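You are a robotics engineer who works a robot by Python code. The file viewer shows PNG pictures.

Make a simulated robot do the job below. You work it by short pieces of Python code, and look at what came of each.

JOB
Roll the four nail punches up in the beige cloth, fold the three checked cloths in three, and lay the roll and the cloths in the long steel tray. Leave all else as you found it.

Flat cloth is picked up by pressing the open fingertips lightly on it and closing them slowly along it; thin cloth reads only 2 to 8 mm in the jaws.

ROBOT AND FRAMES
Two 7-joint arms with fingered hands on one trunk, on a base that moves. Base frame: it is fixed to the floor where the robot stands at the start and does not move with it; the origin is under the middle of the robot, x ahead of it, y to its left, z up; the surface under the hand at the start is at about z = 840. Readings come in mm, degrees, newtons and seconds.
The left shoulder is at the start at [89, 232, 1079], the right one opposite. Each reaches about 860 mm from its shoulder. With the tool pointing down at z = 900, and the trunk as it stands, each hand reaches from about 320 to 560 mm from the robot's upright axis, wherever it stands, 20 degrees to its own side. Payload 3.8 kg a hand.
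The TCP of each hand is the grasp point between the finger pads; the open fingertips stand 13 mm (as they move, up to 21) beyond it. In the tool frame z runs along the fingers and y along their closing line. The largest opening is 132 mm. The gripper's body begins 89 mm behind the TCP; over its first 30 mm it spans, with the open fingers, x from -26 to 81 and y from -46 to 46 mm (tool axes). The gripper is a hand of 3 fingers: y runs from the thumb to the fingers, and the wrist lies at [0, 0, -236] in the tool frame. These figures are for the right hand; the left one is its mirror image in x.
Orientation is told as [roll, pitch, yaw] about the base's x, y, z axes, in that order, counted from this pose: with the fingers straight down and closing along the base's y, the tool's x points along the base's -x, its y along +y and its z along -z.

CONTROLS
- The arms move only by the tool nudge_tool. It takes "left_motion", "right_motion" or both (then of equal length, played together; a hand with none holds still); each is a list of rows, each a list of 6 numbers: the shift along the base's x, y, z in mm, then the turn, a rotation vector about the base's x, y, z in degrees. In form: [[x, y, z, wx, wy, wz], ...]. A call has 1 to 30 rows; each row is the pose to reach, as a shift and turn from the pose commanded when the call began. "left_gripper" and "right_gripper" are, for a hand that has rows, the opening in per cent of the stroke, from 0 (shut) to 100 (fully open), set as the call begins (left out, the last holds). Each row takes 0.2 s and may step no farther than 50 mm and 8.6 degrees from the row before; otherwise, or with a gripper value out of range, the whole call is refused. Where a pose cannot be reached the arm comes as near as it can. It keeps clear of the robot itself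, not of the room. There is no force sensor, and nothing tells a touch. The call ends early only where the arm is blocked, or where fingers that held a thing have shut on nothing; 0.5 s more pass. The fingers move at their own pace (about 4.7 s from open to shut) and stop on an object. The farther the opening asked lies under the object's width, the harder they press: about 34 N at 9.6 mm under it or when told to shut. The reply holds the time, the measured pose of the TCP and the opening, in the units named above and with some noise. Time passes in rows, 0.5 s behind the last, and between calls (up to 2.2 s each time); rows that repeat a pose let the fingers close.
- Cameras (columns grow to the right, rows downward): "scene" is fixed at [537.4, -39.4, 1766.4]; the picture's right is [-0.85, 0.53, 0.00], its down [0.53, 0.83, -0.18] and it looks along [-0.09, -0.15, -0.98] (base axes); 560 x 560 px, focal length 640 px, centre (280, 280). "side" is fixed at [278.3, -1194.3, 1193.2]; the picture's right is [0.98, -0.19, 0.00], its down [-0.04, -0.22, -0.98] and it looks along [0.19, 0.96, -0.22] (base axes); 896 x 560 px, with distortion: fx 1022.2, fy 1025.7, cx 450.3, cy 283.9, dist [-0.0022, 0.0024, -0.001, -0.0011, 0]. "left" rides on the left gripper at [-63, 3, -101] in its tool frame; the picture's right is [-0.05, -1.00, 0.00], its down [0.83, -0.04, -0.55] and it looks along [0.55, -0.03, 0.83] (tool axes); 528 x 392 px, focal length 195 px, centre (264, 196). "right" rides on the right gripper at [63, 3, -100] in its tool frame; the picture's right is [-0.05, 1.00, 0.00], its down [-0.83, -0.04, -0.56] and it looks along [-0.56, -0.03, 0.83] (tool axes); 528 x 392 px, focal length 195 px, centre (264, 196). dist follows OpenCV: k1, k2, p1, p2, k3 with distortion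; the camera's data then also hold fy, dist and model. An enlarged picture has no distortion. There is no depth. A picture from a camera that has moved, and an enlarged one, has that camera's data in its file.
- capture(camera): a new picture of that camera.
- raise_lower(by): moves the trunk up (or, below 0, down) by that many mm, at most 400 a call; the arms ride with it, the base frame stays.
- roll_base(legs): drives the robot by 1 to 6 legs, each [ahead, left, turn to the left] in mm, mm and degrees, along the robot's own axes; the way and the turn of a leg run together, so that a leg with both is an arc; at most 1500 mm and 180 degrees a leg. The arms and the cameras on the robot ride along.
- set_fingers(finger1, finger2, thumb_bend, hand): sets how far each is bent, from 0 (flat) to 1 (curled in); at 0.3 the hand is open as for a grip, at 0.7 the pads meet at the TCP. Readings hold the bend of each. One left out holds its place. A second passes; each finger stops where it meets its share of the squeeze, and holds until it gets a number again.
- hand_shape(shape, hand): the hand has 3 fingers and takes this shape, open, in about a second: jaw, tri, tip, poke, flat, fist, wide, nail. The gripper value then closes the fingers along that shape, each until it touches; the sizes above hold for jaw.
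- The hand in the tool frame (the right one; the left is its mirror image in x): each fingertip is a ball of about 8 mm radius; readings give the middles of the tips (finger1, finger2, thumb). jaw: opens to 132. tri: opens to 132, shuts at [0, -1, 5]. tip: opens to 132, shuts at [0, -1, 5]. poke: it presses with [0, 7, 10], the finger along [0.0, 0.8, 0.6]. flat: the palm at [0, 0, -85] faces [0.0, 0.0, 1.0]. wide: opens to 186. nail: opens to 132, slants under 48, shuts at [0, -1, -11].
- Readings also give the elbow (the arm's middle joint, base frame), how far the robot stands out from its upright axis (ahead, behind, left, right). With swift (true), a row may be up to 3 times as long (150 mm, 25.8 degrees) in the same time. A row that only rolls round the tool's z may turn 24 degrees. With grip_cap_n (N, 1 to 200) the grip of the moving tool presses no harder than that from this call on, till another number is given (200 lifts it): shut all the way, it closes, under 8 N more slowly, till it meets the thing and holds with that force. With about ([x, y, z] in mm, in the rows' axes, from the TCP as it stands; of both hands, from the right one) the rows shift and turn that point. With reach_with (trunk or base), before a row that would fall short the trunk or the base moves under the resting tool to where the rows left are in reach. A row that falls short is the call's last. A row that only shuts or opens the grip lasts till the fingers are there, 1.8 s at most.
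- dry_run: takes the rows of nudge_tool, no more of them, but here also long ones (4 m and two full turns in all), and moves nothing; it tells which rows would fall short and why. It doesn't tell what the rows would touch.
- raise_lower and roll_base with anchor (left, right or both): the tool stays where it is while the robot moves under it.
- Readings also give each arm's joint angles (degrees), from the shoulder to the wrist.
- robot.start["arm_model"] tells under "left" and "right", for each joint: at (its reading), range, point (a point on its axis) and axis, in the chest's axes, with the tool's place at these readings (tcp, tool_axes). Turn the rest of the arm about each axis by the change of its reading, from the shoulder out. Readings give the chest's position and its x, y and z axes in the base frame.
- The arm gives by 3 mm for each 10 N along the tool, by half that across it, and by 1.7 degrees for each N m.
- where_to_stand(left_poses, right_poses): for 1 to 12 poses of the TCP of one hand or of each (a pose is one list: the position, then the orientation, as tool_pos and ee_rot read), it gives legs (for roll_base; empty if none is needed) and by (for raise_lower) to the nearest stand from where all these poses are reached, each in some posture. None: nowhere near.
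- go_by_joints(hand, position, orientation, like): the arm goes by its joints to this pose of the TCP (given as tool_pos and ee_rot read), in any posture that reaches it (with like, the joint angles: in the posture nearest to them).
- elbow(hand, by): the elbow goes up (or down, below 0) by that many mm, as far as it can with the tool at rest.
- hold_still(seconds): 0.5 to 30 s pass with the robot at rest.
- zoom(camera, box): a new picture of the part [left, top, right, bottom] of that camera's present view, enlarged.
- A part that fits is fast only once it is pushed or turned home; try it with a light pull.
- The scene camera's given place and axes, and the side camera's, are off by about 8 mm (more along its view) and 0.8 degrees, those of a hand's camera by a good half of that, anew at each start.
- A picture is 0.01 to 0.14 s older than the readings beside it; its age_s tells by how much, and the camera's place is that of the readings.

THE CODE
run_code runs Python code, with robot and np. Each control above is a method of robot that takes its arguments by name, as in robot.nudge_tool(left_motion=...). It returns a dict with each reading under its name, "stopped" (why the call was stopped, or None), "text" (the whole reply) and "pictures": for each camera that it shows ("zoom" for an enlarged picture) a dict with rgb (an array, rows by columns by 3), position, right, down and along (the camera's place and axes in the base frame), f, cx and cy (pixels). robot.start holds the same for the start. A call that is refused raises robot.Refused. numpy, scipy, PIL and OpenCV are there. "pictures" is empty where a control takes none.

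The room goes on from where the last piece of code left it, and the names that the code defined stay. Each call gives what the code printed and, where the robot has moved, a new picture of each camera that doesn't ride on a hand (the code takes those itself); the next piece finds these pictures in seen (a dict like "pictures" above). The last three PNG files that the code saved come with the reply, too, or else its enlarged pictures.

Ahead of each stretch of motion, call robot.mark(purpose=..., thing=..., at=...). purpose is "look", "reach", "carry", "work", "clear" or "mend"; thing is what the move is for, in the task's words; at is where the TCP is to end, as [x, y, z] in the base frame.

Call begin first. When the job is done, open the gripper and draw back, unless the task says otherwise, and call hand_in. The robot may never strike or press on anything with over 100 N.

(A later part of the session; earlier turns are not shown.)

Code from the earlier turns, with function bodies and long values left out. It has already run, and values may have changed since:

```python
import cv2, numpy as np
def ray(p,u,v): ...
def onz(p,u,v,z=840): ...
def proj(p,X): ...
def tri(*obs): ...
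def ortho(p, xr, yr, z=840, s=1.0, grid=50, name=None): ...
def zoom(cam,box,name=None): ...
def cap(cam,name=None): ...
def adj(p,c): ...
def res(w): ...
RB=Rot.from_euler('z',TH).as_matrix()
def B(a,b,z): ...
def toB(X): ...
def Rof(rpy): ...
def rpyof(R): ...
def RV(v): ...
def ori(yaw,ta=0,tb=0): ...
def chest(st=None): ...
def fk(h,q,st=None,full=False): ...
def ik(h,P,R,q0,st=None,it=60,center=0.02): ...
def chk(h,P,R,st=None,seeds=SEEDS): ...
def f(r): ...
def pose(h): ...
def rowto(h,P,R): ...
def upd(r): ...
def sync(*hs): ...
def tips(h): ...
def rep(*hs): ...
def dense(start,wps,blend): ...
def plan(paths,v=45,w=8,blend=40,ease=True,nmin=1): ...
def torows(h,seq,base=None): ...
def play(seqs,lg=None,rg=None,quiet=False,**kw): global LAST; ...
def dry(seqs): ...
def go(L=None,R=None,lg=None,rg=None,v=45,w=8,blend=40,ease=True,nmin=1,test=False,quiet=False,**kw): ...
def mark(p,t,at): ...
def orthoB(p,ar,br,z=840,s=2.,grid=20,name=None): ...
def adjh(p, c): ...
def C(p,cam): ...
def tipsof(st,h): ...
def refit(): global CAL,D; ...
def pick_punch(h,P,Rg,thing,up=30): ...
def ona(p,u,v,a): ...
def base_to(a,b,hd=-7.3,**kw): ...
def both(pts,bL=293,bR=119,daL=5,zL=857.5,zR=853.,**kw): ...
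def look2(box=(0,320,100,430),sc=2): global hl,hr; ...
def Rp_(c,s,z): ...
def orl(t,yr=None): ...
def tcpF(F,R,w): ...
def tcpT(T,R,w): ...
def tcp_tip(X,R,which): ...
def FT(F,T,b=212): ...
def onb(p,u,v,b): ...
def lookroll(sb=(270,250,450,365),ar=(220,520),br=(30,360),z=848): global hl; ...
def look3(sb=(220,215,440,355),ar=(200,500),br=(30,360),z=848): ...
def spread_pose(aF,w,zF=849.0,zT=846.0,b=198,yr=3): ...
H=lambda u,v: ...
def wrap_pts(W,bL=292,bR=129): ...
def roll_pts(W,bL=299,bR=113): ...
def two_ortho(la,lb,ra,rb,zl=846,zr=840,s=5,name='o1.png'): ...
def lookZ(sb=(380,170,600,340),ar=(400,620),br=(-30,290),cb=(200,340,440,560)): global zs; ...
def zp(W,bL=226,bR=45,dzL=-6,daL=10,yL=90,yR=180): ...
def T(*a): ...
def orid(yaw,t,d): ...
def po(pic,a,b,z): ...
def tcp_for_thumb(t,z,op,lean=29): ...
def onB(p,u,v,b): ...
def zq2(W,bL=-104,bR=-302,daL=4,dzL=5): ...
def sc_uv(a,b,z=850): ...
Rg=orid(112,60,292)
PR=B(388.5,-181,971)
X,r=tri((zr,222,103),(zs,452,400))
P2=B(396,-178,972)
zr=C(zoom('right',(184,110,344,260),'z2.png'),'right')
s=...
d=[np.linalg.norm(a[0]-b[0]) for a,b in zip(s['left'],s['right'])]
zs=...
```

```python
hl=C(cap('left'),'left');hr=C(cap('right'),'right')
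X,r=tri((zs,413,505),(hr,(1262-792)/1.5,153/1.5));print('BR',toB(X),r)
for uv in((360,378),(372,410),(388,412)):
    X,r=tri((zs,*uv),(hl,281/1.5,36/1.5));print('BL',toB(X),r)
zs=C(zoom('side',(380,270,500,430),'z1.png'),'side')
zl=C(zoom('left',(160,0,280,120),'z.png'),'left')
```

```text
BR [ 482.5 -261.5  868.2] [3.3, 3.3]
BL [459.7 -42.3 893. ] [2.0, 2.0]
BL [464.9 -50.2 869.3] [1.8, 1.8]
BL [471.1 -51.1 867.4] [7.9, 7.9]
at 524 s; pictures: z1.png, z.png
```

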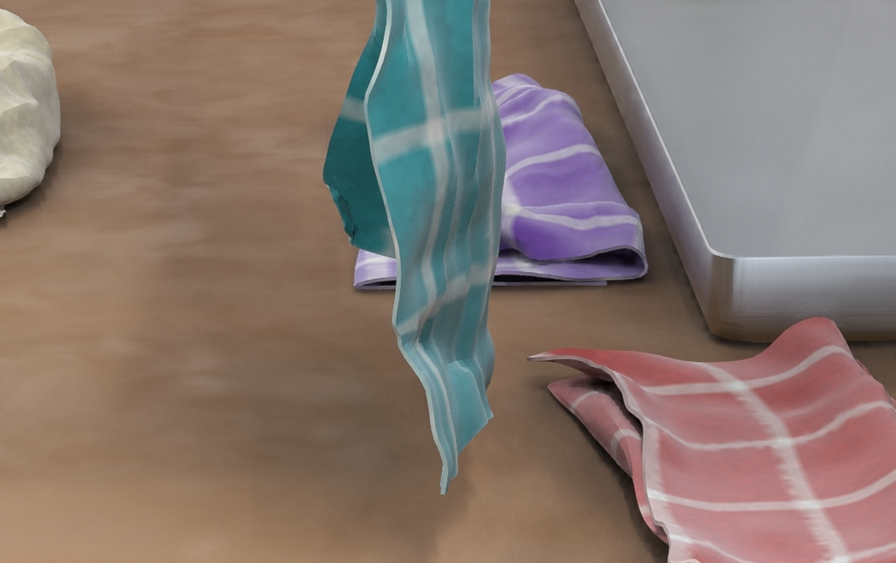

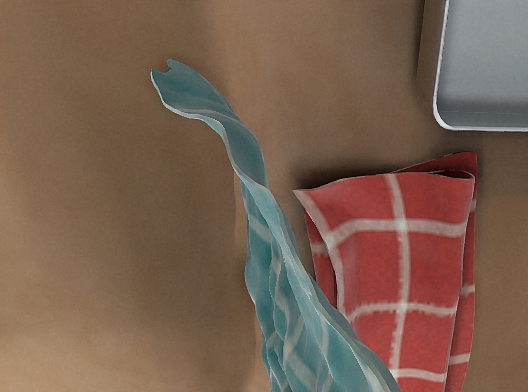

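```python
def zq3(W,bL=-36,bR=-250,daL=4,dzL=6,tbL=22):
    return [(B(a+daL,bL,z+dzL),ori(90,t,tbL)) for a,z,t in W],[(B(a,bR,z),ori(90,t,3)) for a,z,t in W]
mark('work','teal checked cloth',B(320,-250,1025))
L_,R_=zq3([(467,1124,-20),(448,1105,-20),(385,1056,-18),(320,1025,-15)])
go(L=L_,R=R_,v=18,blend=20)
look2((0,392,0,528),1.5)
zs=C(zoom('side',(240,190,560,450),'z1.png'),'side')
zc4=C(zoom('scene',(180,110,420,370)),'scene')
orthoB(zc4,(300,540),(-310,30),z=843,s=3,grid=20,name='o.png')
```

```text
left t 527.1 tcp [ 323.8  -37.1 1031.8] err [-0.2 -1.1  0.8] [-0.2 -0.3  0.1] open 0.0 q [153, 63, -99, 113, -67, 56, 79] 
   tips [[322.4, -28.0, 1022.0], [324.7, -49.7, 1031.7], [325.6, -38.2, 1029.8]] tipz [5.  5.  2.7]
right t 527.1 tcp [ 319.8 -249.4 1026. ] err [-0.2  0.6  1. ] [-0.  -0.3  0.1] open 0.0 q [149, 83, -95, 119, -74, 87, 65] 
   tips [[315.7, -261.6, 1018.4], [318.6, -238.3, 1018.3], [323.8, -250.0, 1023.1]] tipz [6.9 6.5 3.9]
at 528 s; pictures: scene, side, h.png, z1.png, o.png
```

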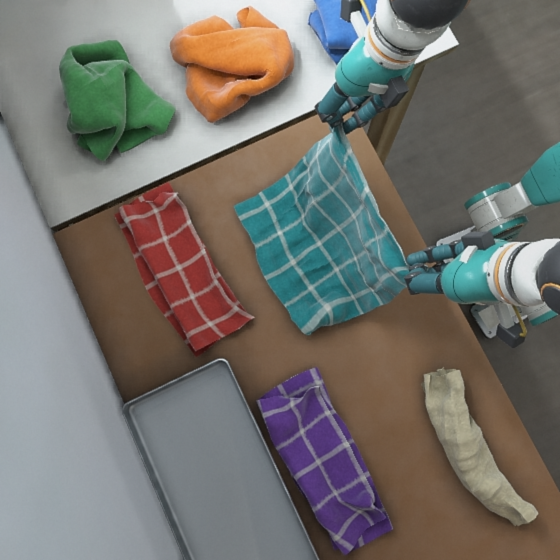

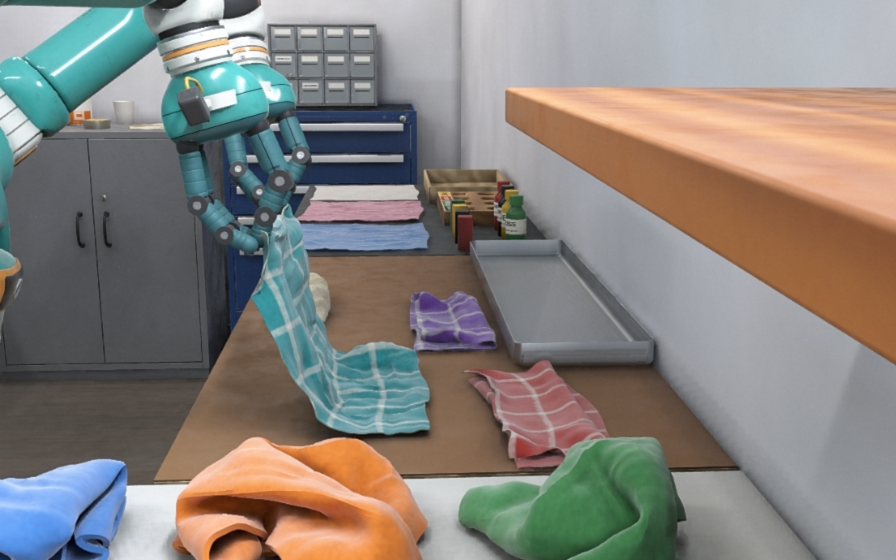

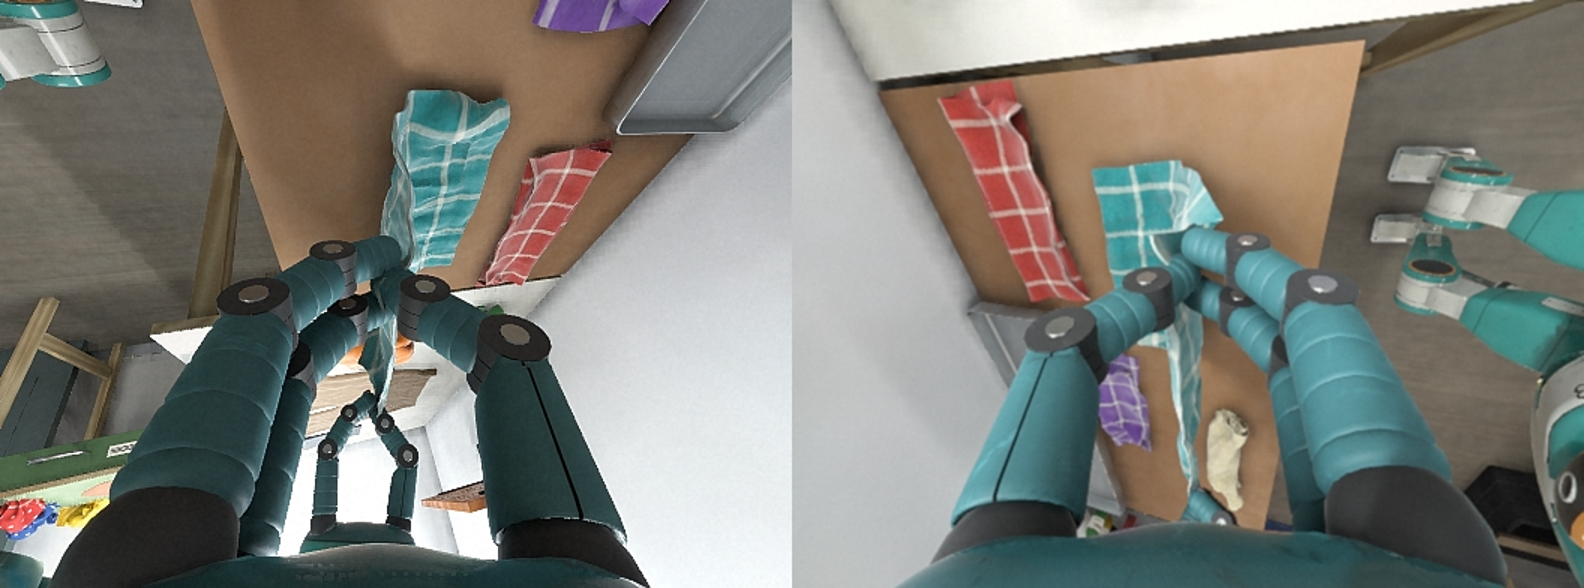

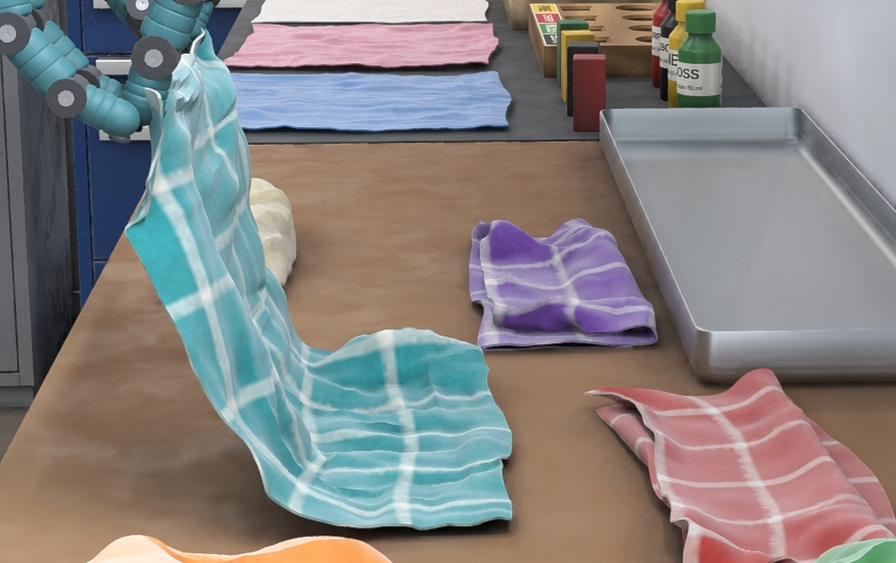

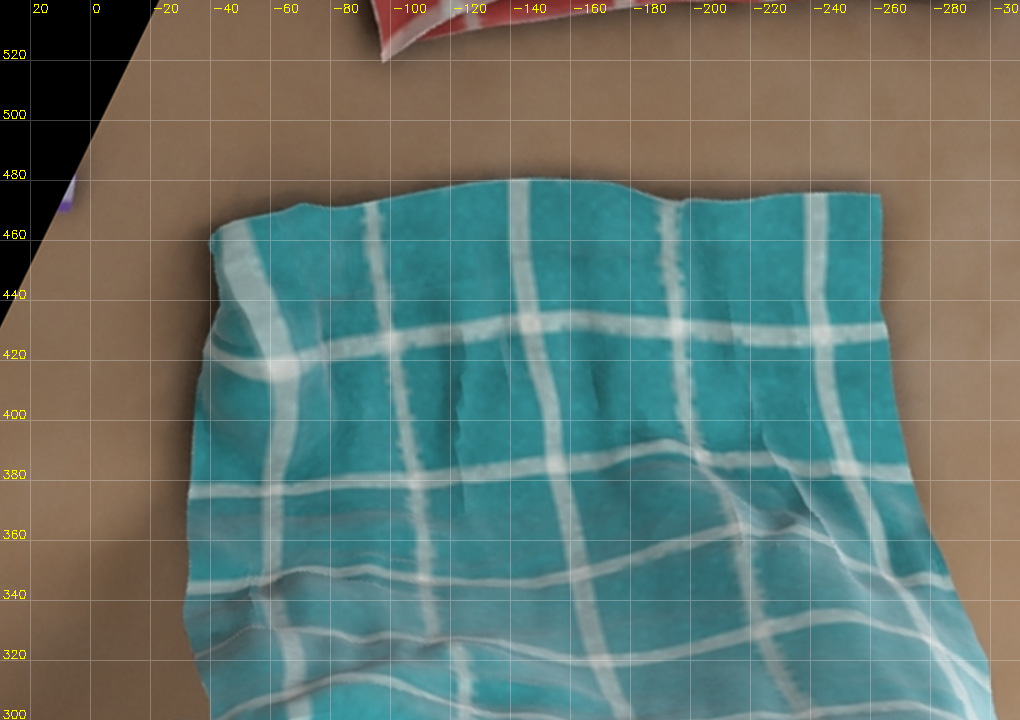

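```python
zl=C(zoom('left',(255,40,355,120),'z.png'),'left')
zc5=C(zoom('scene',(280,285,350,355),'z3.png'),'scene')
```

```text
at 531 s; pictures: z.png, z3.png
```

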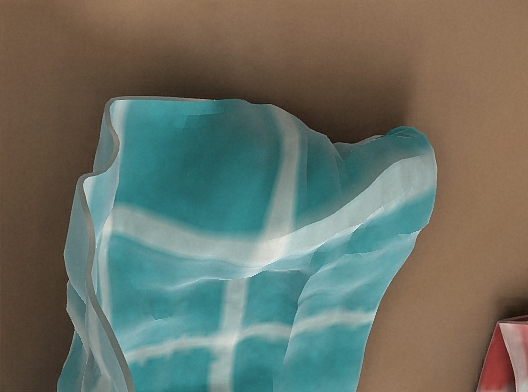

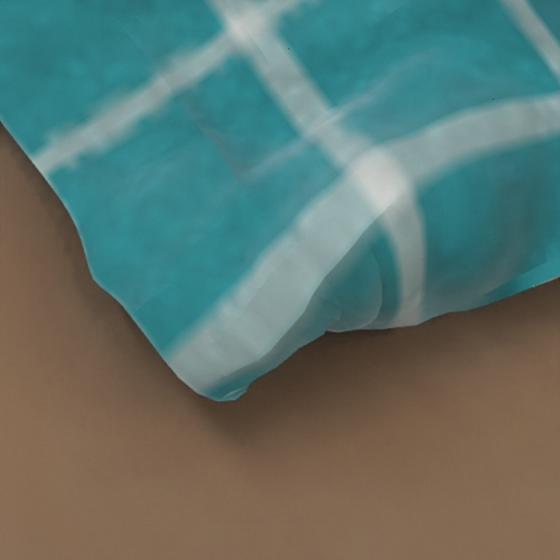

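```python
mark('work','teal checked cloth',B(303,-285,1025))
L_,R_=zq3([(303,1025,-13)],bL=-71,bR=-285)
go(L=L_,R=R_,v=12)
zl=C(zoom('left',(235,10,375,140),'z.png'),'left')
zc4=C(zoom('scene',(180,110,420,370)),'scene')
orthoB(zc4,(300,540),(-330,10),z=843,s=3,grid=20,name='o.png')
```

```text
left t 532.5 tcp [ 306.5  -71.5 1032. ] err [-0.5 -0.5  1. ] [-0.1 -0.1  0.2] open 0.0 q [154, 57, -97, 111, -65, 56, 83] 
   tips [[305.2, -61.8, 1022.2], [307.3, -84.1, 1031.9], [305.6, -72.8, 1030.7]] tipz [4.9 5.  1.4]
right t 532.5 tcp [ 302.5 -284.1 1025.9] err [-0.5  0.9  0.9] [-0.1 -0.1  0.2] open 0.0 q [149, 89, -95, 121, -73, 90, 61] 
   tips [[298.2, -296.3, 1018.5], [301.0, -273.0, 1018.3], [306.4, -284.6, 1022.8]] tipz [6.9 6.5 3.9]
at 533 s; pictures: scene, side, z.png, o.png
```

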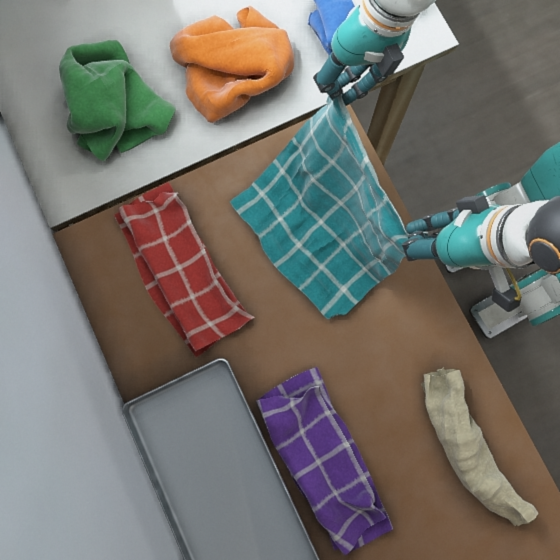

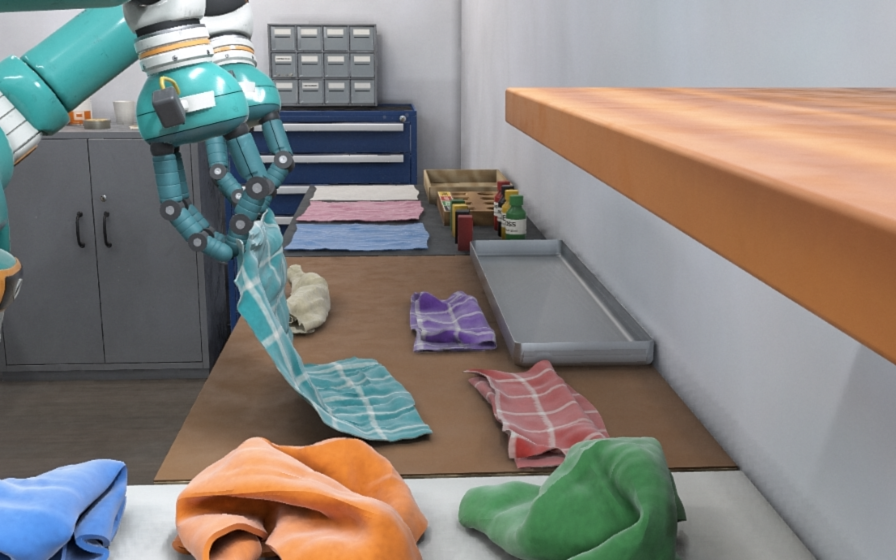

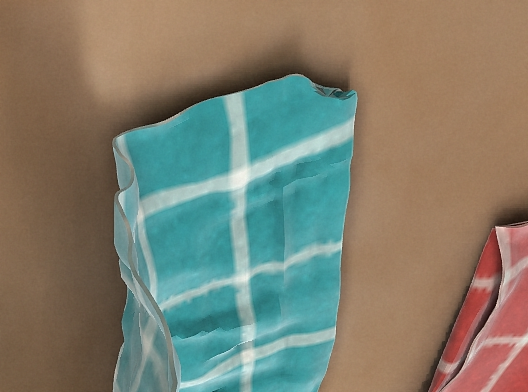

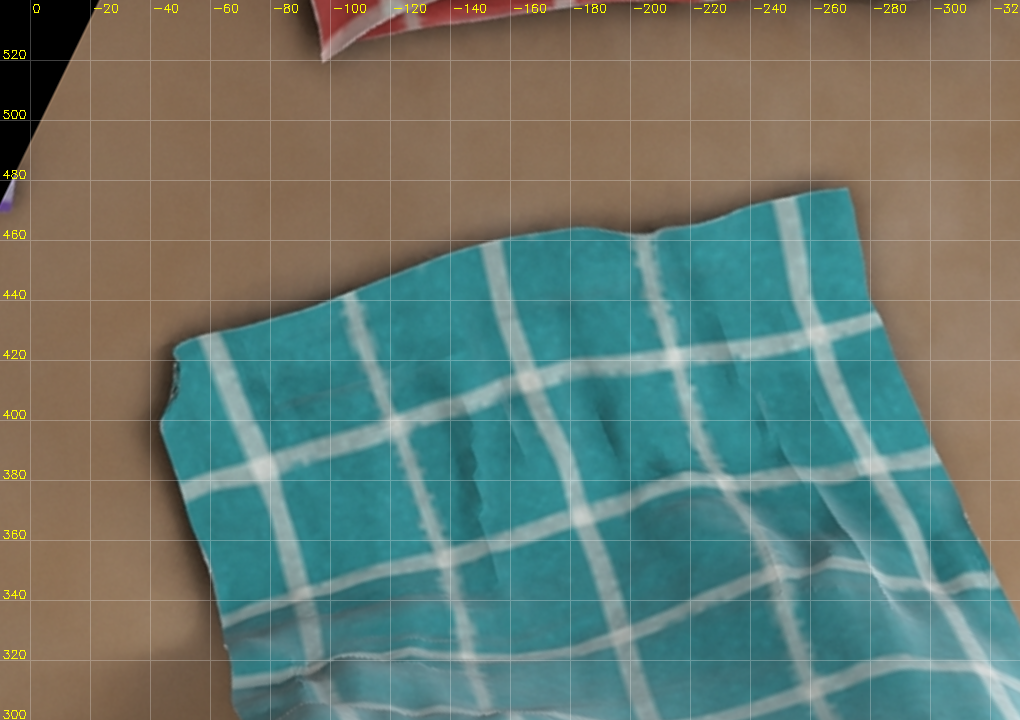

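```python
def zq4(W,c=(448.5,-147),ang=14,sep=214,tbL=20,tbR=3,dzL=6):
    u=np.array([np.cos(np.radians(ang)),np.sin(np.radians(ang))]);v=np.array([-u[1],u[0]]);Rz=RB@RV([0,0,ang])@RB.T
    return ([(B(*(np.array(c)+u*(a+2)+v*sep/2),z+dzL),Rz@ori(90,t,tbL)) for a,z,t in W],[(B(*(np.array(c)+u*(a-2)-v*sep/2),z),Rz@ori(90,t,tbR)) for a,z,t in W])
L_,R_=zq4([(-90,1026,-16),(-42,990,-20),(-11,953,-22),(-3,934,-22)])
mark('work','teal checked cloth',R_[-1][0])
go(L=L_,R=R_,v=18,blend=25)
look2((0,392,0,528),1.5)
zs=C(zoom('side',(260,250,500,450),'z1.png'),'side')
zc4=C(zoom('scene',(180,110,420,370)),'scene')
orthoB(zc4,(300,540),(-330,10),z=845,s=3,grid=20,name='o.png')
```

```text
left t 535.7 tcp [421.3 -44.7 941.1] err [-0.3 -1.3  1.1] [-0.   0.1 -0.1] open 0.0 q [142, 51, -103, 104, -91, 53, 101] 
   tips [[418.5, -36.6, 930.3], [425.5, -56.6, 940.7], [421.0, -46.1, 939.7]] tipz [6.3 5.  1.4]
right t 535.7 tcp [ 468.5 -250.8  934.9] err [-1.1  1.2  0.9] [-0.1  0.1  0.2] open 0.0 q [132, 73, -98, 99, -87, 66, 40] 
   tips [[468.4, -263.5, 928.3], [463.9, -239.3, 927.2], [472.4, -249.8, 932.0]] tipz [5.6 5.9 4.2]
at 536 s; pictures: scene, side, h.png, z1.png, o.png
```

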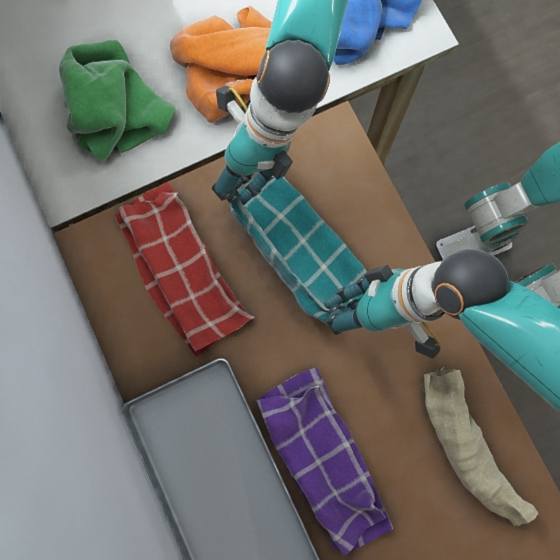

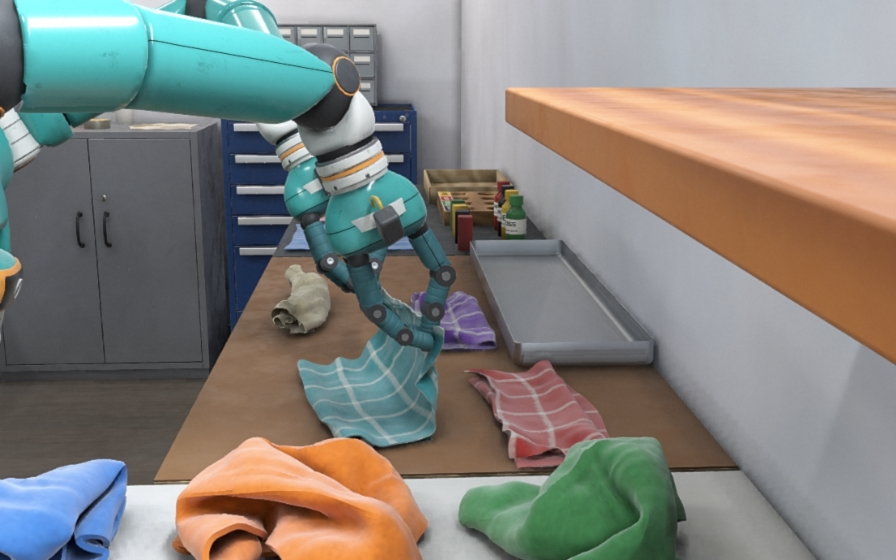

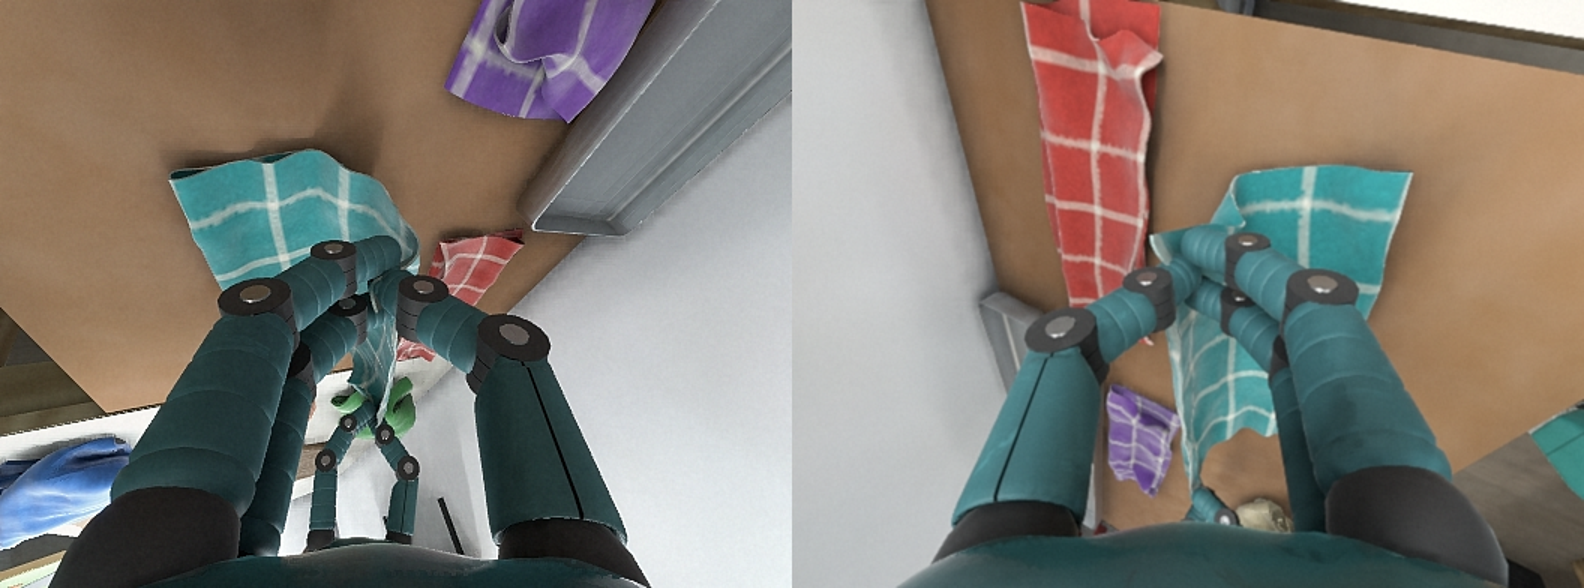

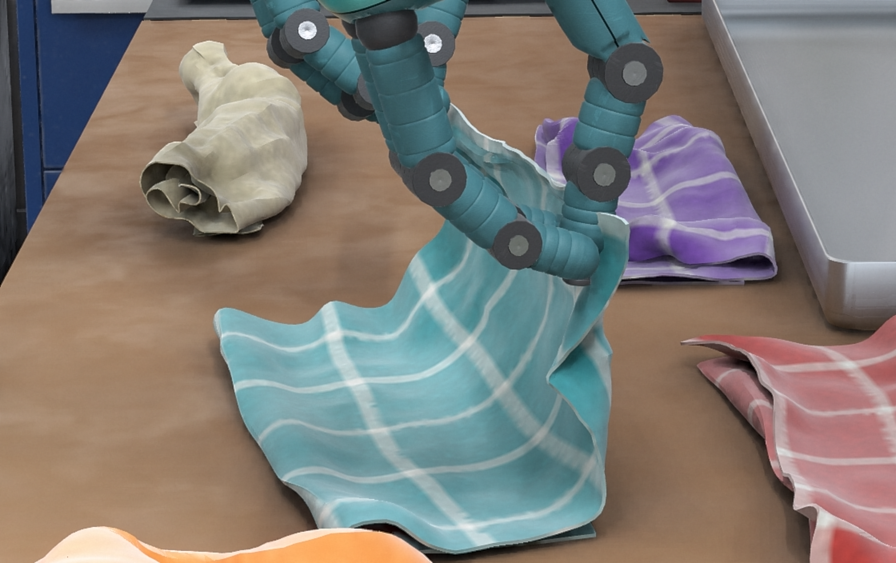

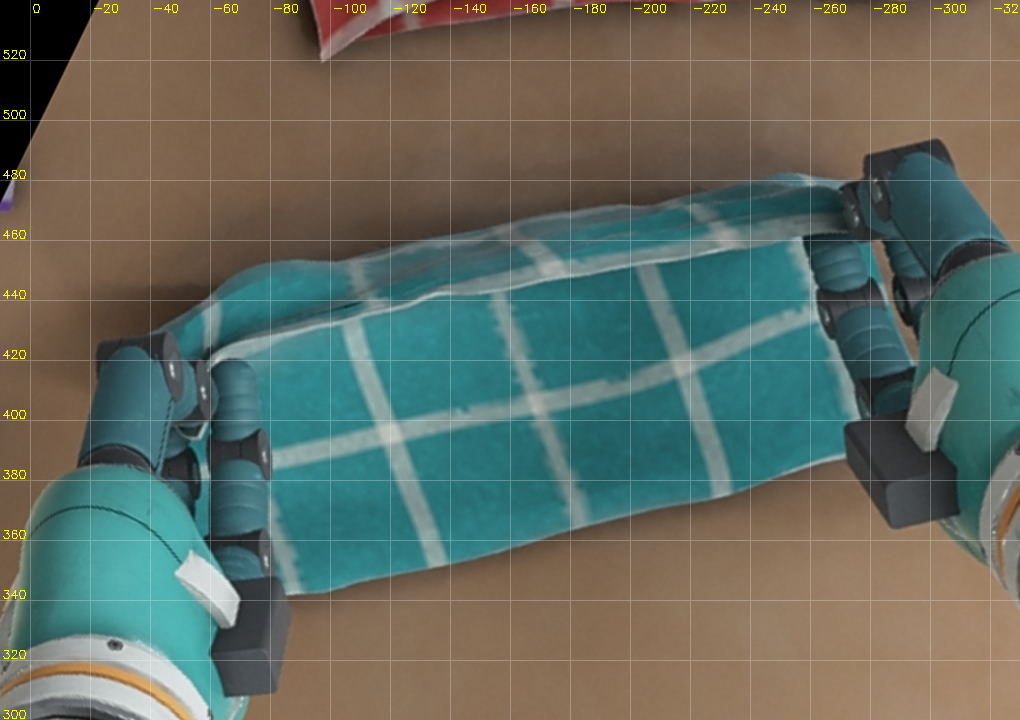

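```python
L_,R_=zq4([(-7,910,-22),(-30,886,-24),(-56,869,-25),(-73,859,-25)],tbL=12,dzL=7)
mark('work','teal checked cloth',R_[-1][0])
go(L=L_,R=R_,v=14,blend=20)
look2((0,392,0,528),1.5)
zs=C(zoom('side',(260,280,480,460),'z1.png'),'side')
zc4=C(zoom('scene',(180,110,420,370)),'scene')
orthoB(zc4,(300,540),(-330,10),z=845,s=3,grid=20,name='o.png')
```

```text
left t 538.0 tcp [354.1 -62.8 867.5] err [ 0.3 -2.5  1.5] [-0.6 -0.5 -0.1] open 0.0 q [142, 40, -108, 114, -104, 58, 124] 
   tips [[351.2, -53.4, 857.7], [358.7, -74.4, 865.7], [353.8, -64.0, 865.9]] tipz [6.3 5.  1.4]
right t 538.0 tcp [ 401.4 -266.6  860.2] err [-0.2  2.4  1.2] [ 0.1 -0.1  0.4] open 0.0 q [126, 82, -102, 120, -104, 57, 56] 
   tips [[401.8, -279.2, 853.4], [397.3, -255.0, 852.5], [405.5, -265.5, 857.5]] tipz [5.6 5.9 4.2]
at 538 s; pictures: scene, side, h.png, z1.png, o.png
```

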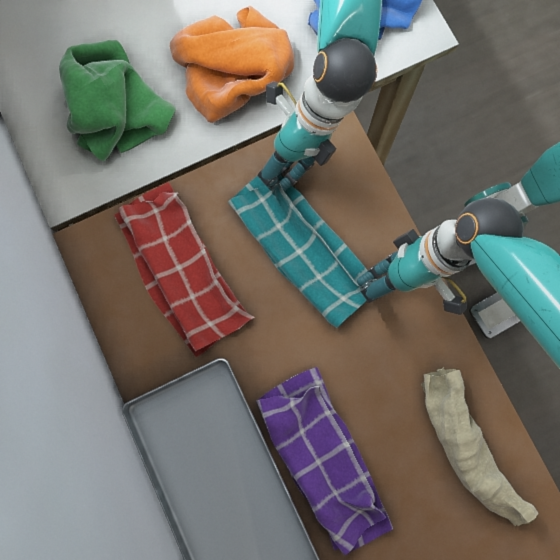

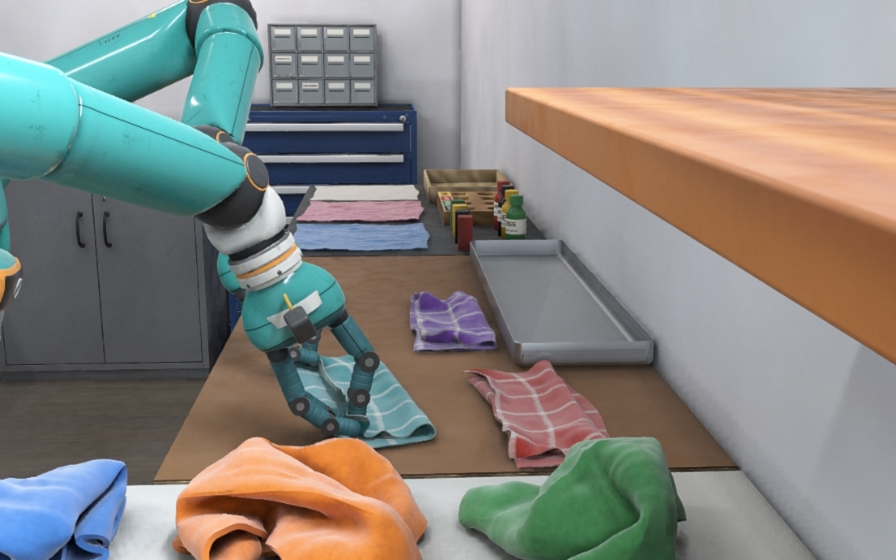

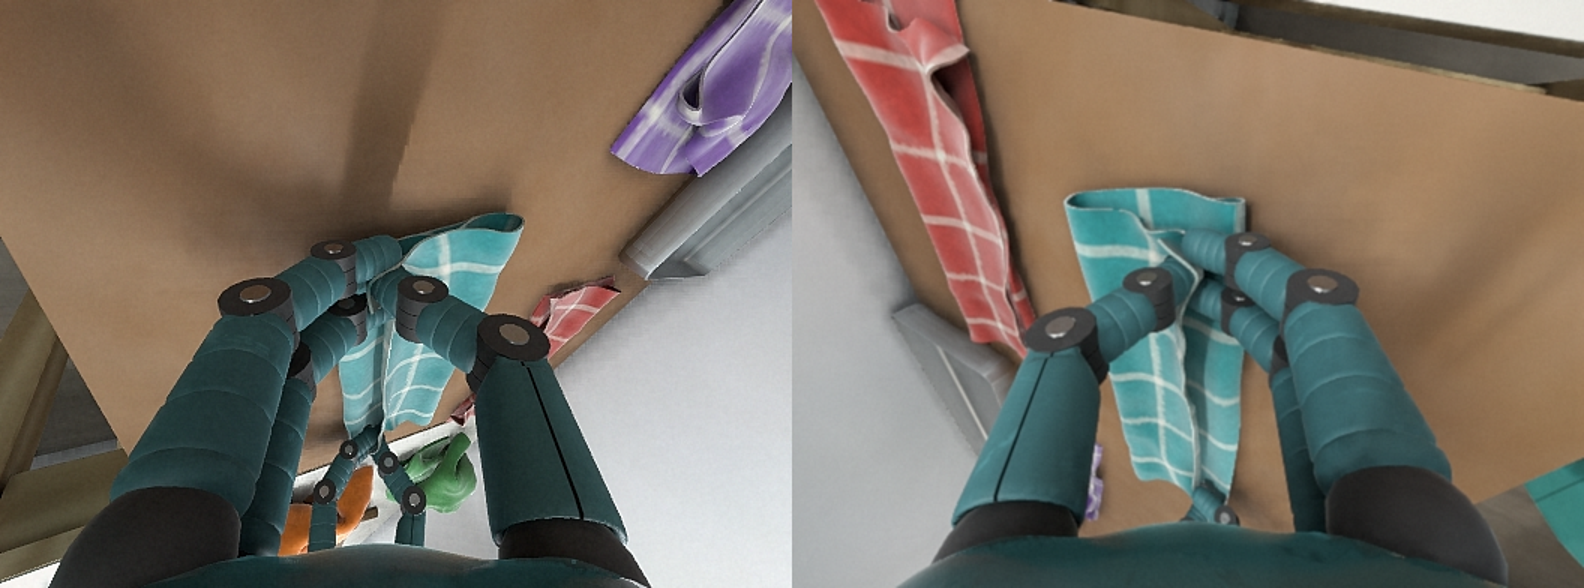

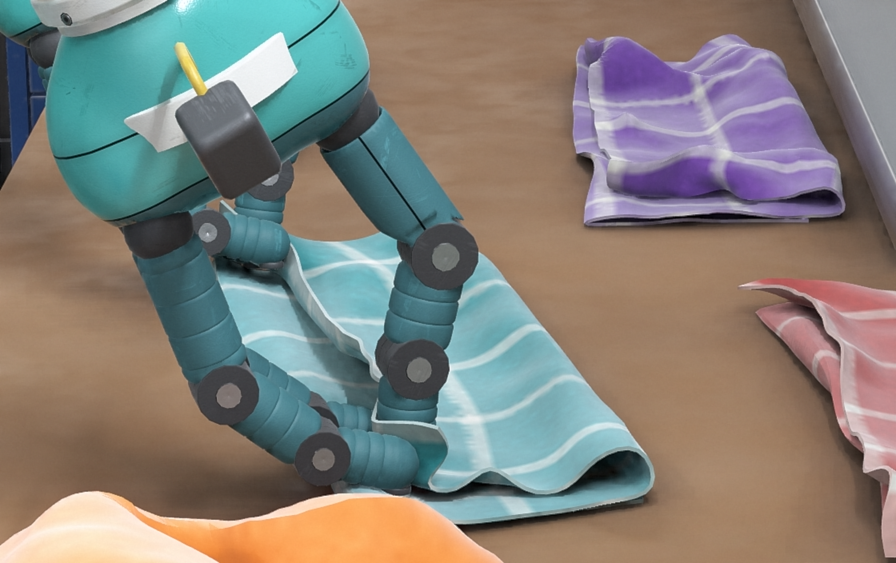

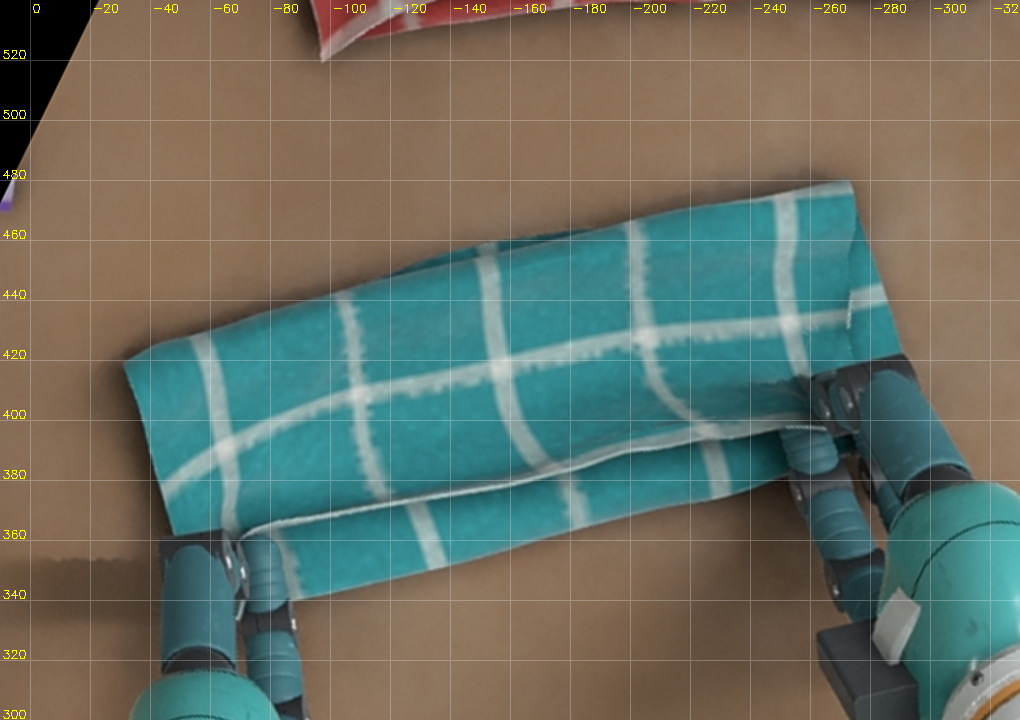

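```python
mark('clear','teal checked cloth',B(400,-250,905))
W=[(-73,859.5,-25),(-73,860.5,-24),(-75,862,-22),(-80,863,-19),(-87,863.5,-16),(-95,864,-13),(-102,866,-10),(-108,874,-8),(-110,890,-6)]
L_,R_=zq4(W,tbL=9,dzL=7,sep=209)
play({'left':L_,'right':R_},lg=30,rg=30)
zc4=C(zoom('scene',(180,110,420,370)),'scene')
orthoB(zc4,(300,540),(-330,10),z=845,s=3,grid=20,name='o.png')
look2((0,392,0,528),1.5)
```

```text
left t 540.4 tcp [317.7 -71.8 897.6] err [-0.7 -0.1  0.6] [-0.1 -0.3 -0.3] open 30.8 q [141, 43, -100, 106, -76, 63, 102] 
   tips [[294.5, -66.4, 888.4], [299.4, -89.3, 892.3], [341.6, -65.9, 896.4]] tipz [5.  4.8 3.8]
right t 540.4 tcp [ 364.5 -276.   890.8] err [-0.6 -0.5  0.8] [-0.   0.1  0.2] open 31.0 q [132, 79, -101, 110, -80, 75, 42] 
   tips [[343.6, -293.6, 884.6], [339.0, -270.5, 882.3], [388.5, -269.8, 889.2]] tipz [4.3 5.4 4.1]
at 540 s; pictures: scene, side, o.png, h.png
```

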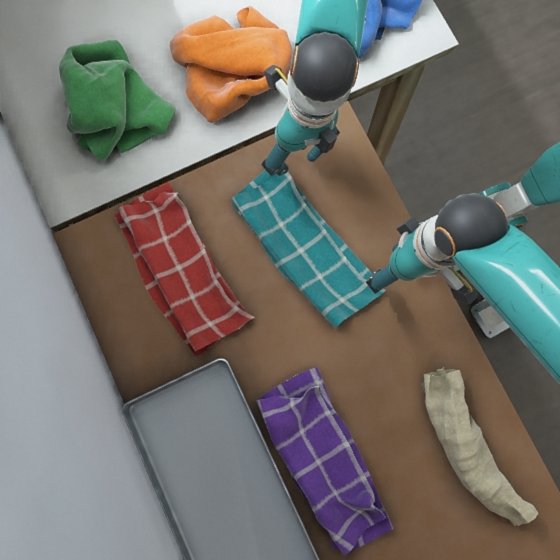

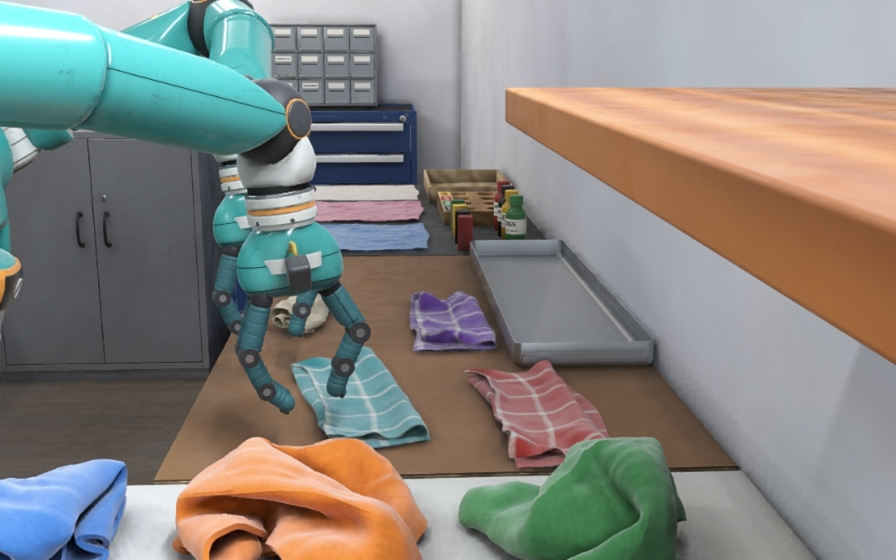

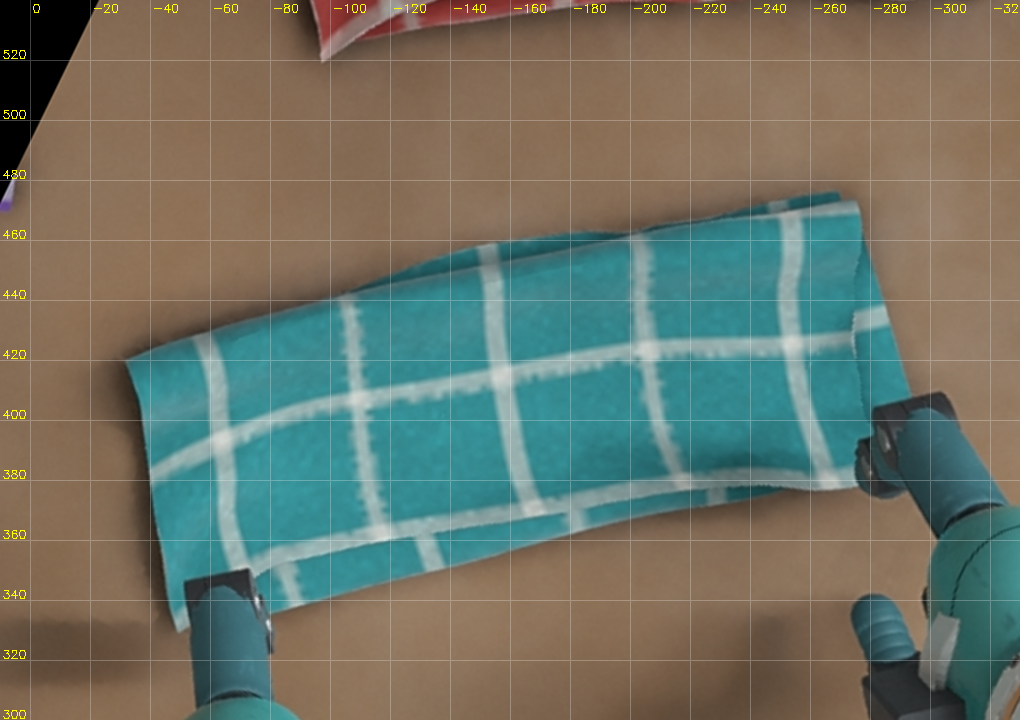

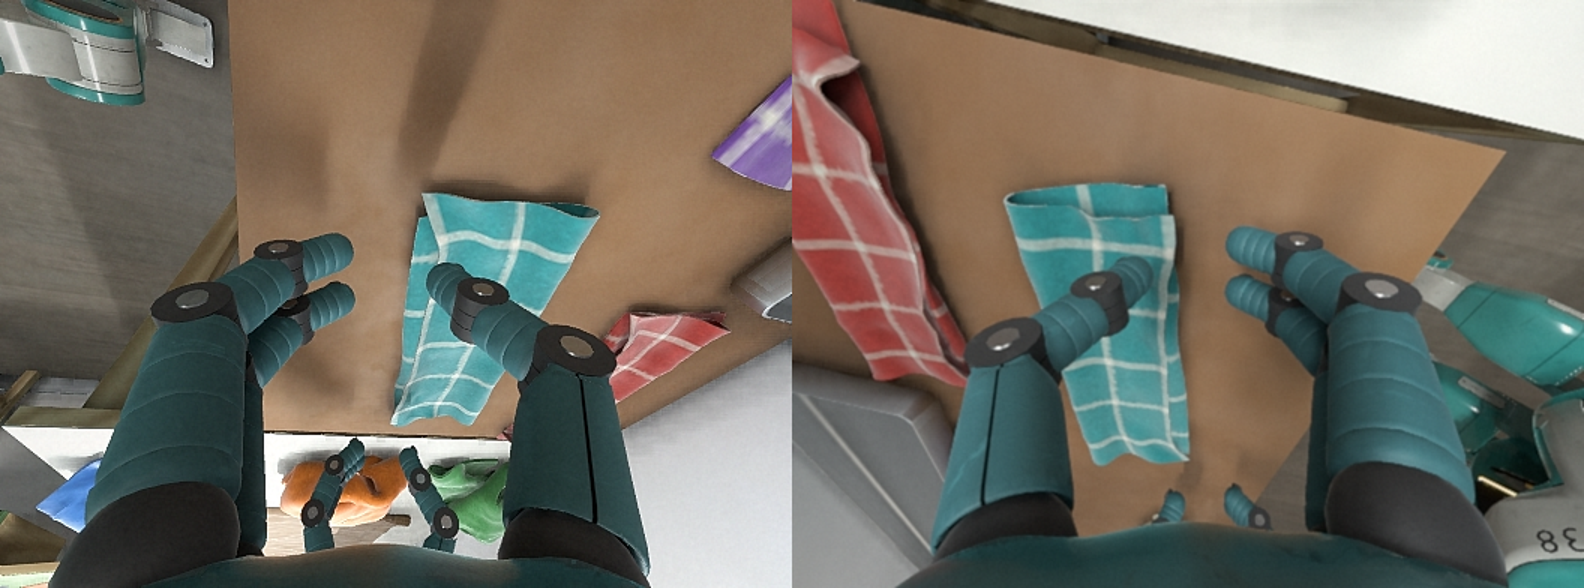

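```python
two_ortho((310,450),(-130,-10),(360,500),(-320,-200),zl=848,zr=843,s=5)
```

```text
at 540 s; pictures: o1.png
```

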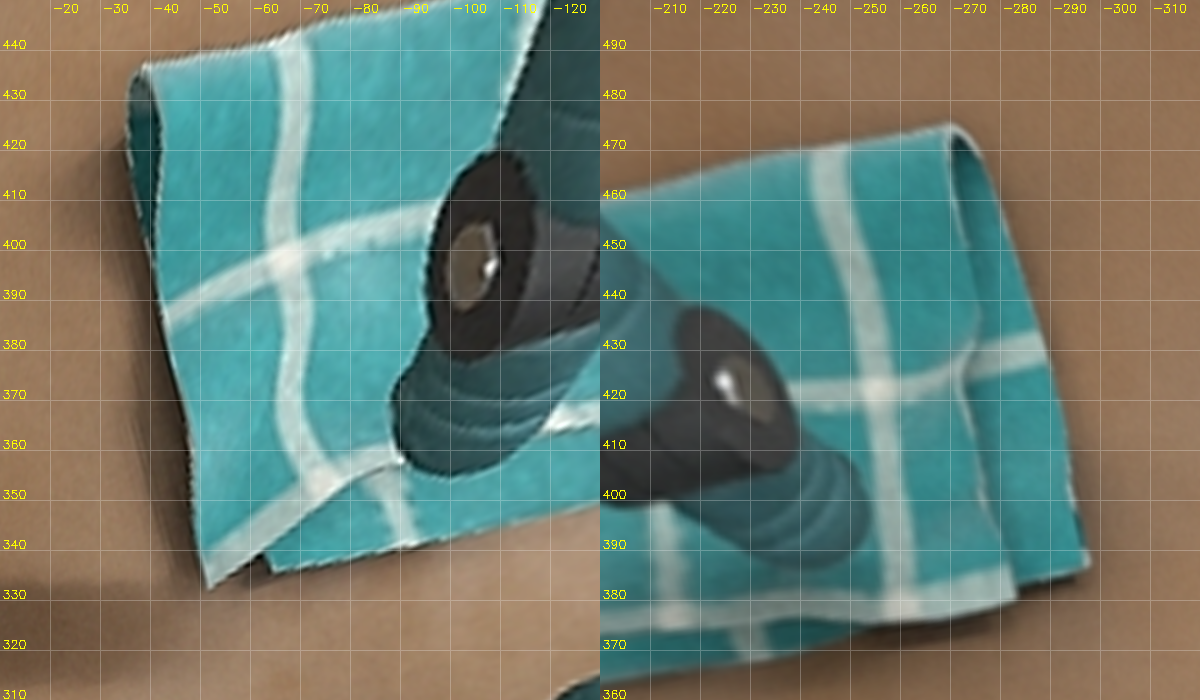

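```python
ang=11;v=np.array([-np.sin(np.radians(ang)),np.cos(np.radians(ang))])
cL=np.array([388.4,-83]);cR=np.array([419.6,-242])
RLg=ori(ang);RRg=ori(180+ang)
s=go(L=[(B(*(cL+v*6),900),ori(ang+25)),(B(*cL,882),RLg),(B(*cL,859),RLg),(B(*(cL-v*16),859),RLg)],R=[(B(*(cR-v*6),894),ori(155+ang)),(B(*cR,876),RRg),(B(*cR,852.5),RRg),(B(*(cR+v*16),852.5),RRg)],blend=8,test=True)
```

```text
15 rows every row is in reach
at 540 s; pictures: scene, side
```

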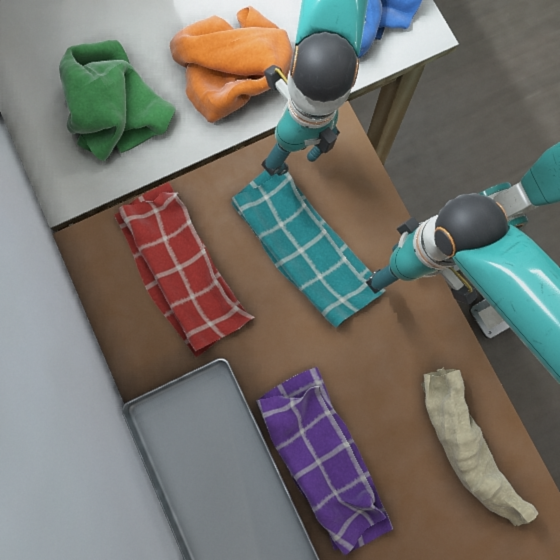

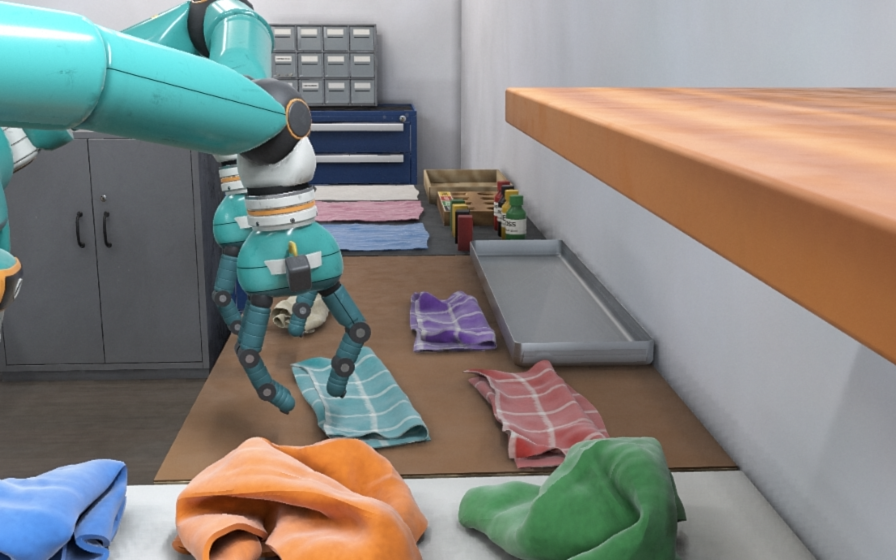

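```python
mark('reach','folded teal cloth',B(*cR,853))
go(L=[(B(*(cL+v*6),900),ori(ang+25)),(B(*cL,880),RLg),(B(*cL,859.5),RLg)],R=[(B(*(cR-v*6),894),ori(155+ang)),(B(*cR,874),RRg),(B(*cR,853),RRg)],blend=12,lg=40,rg=40)
look2((60,330,120,410),2)
```

```text
left t 543.8 tcp [387.7 -83.3 860.9] err [-0.7 -0.3  1.4] [ 0.3 -0.3 -0.1] open 40.6 q [128, 30, -91, 74, -74, 80, -10] 
   tips [[394.2, -54.3, 856.7], [371.0, -58.3, 856.0], [393.8, -111.6, 856.8]] tipz [4.4 4.9 4. ]
right t 543.8 tcp [ 418.9 -242.3  853.7] err [-0.7 -0.3  0.7] [-0.2  0.1 -0.1] open 40.3 q [123, 65, -96, 90, -76, 78, -53] 
   tips [[435.9, -267.6, 849.1], [412.5, -272.1, 849.3], [413.3, -213.8, 848.8]] tipz [4.7 4.5 4.8]
at 544 s; pictures: scene, side, h.png
```

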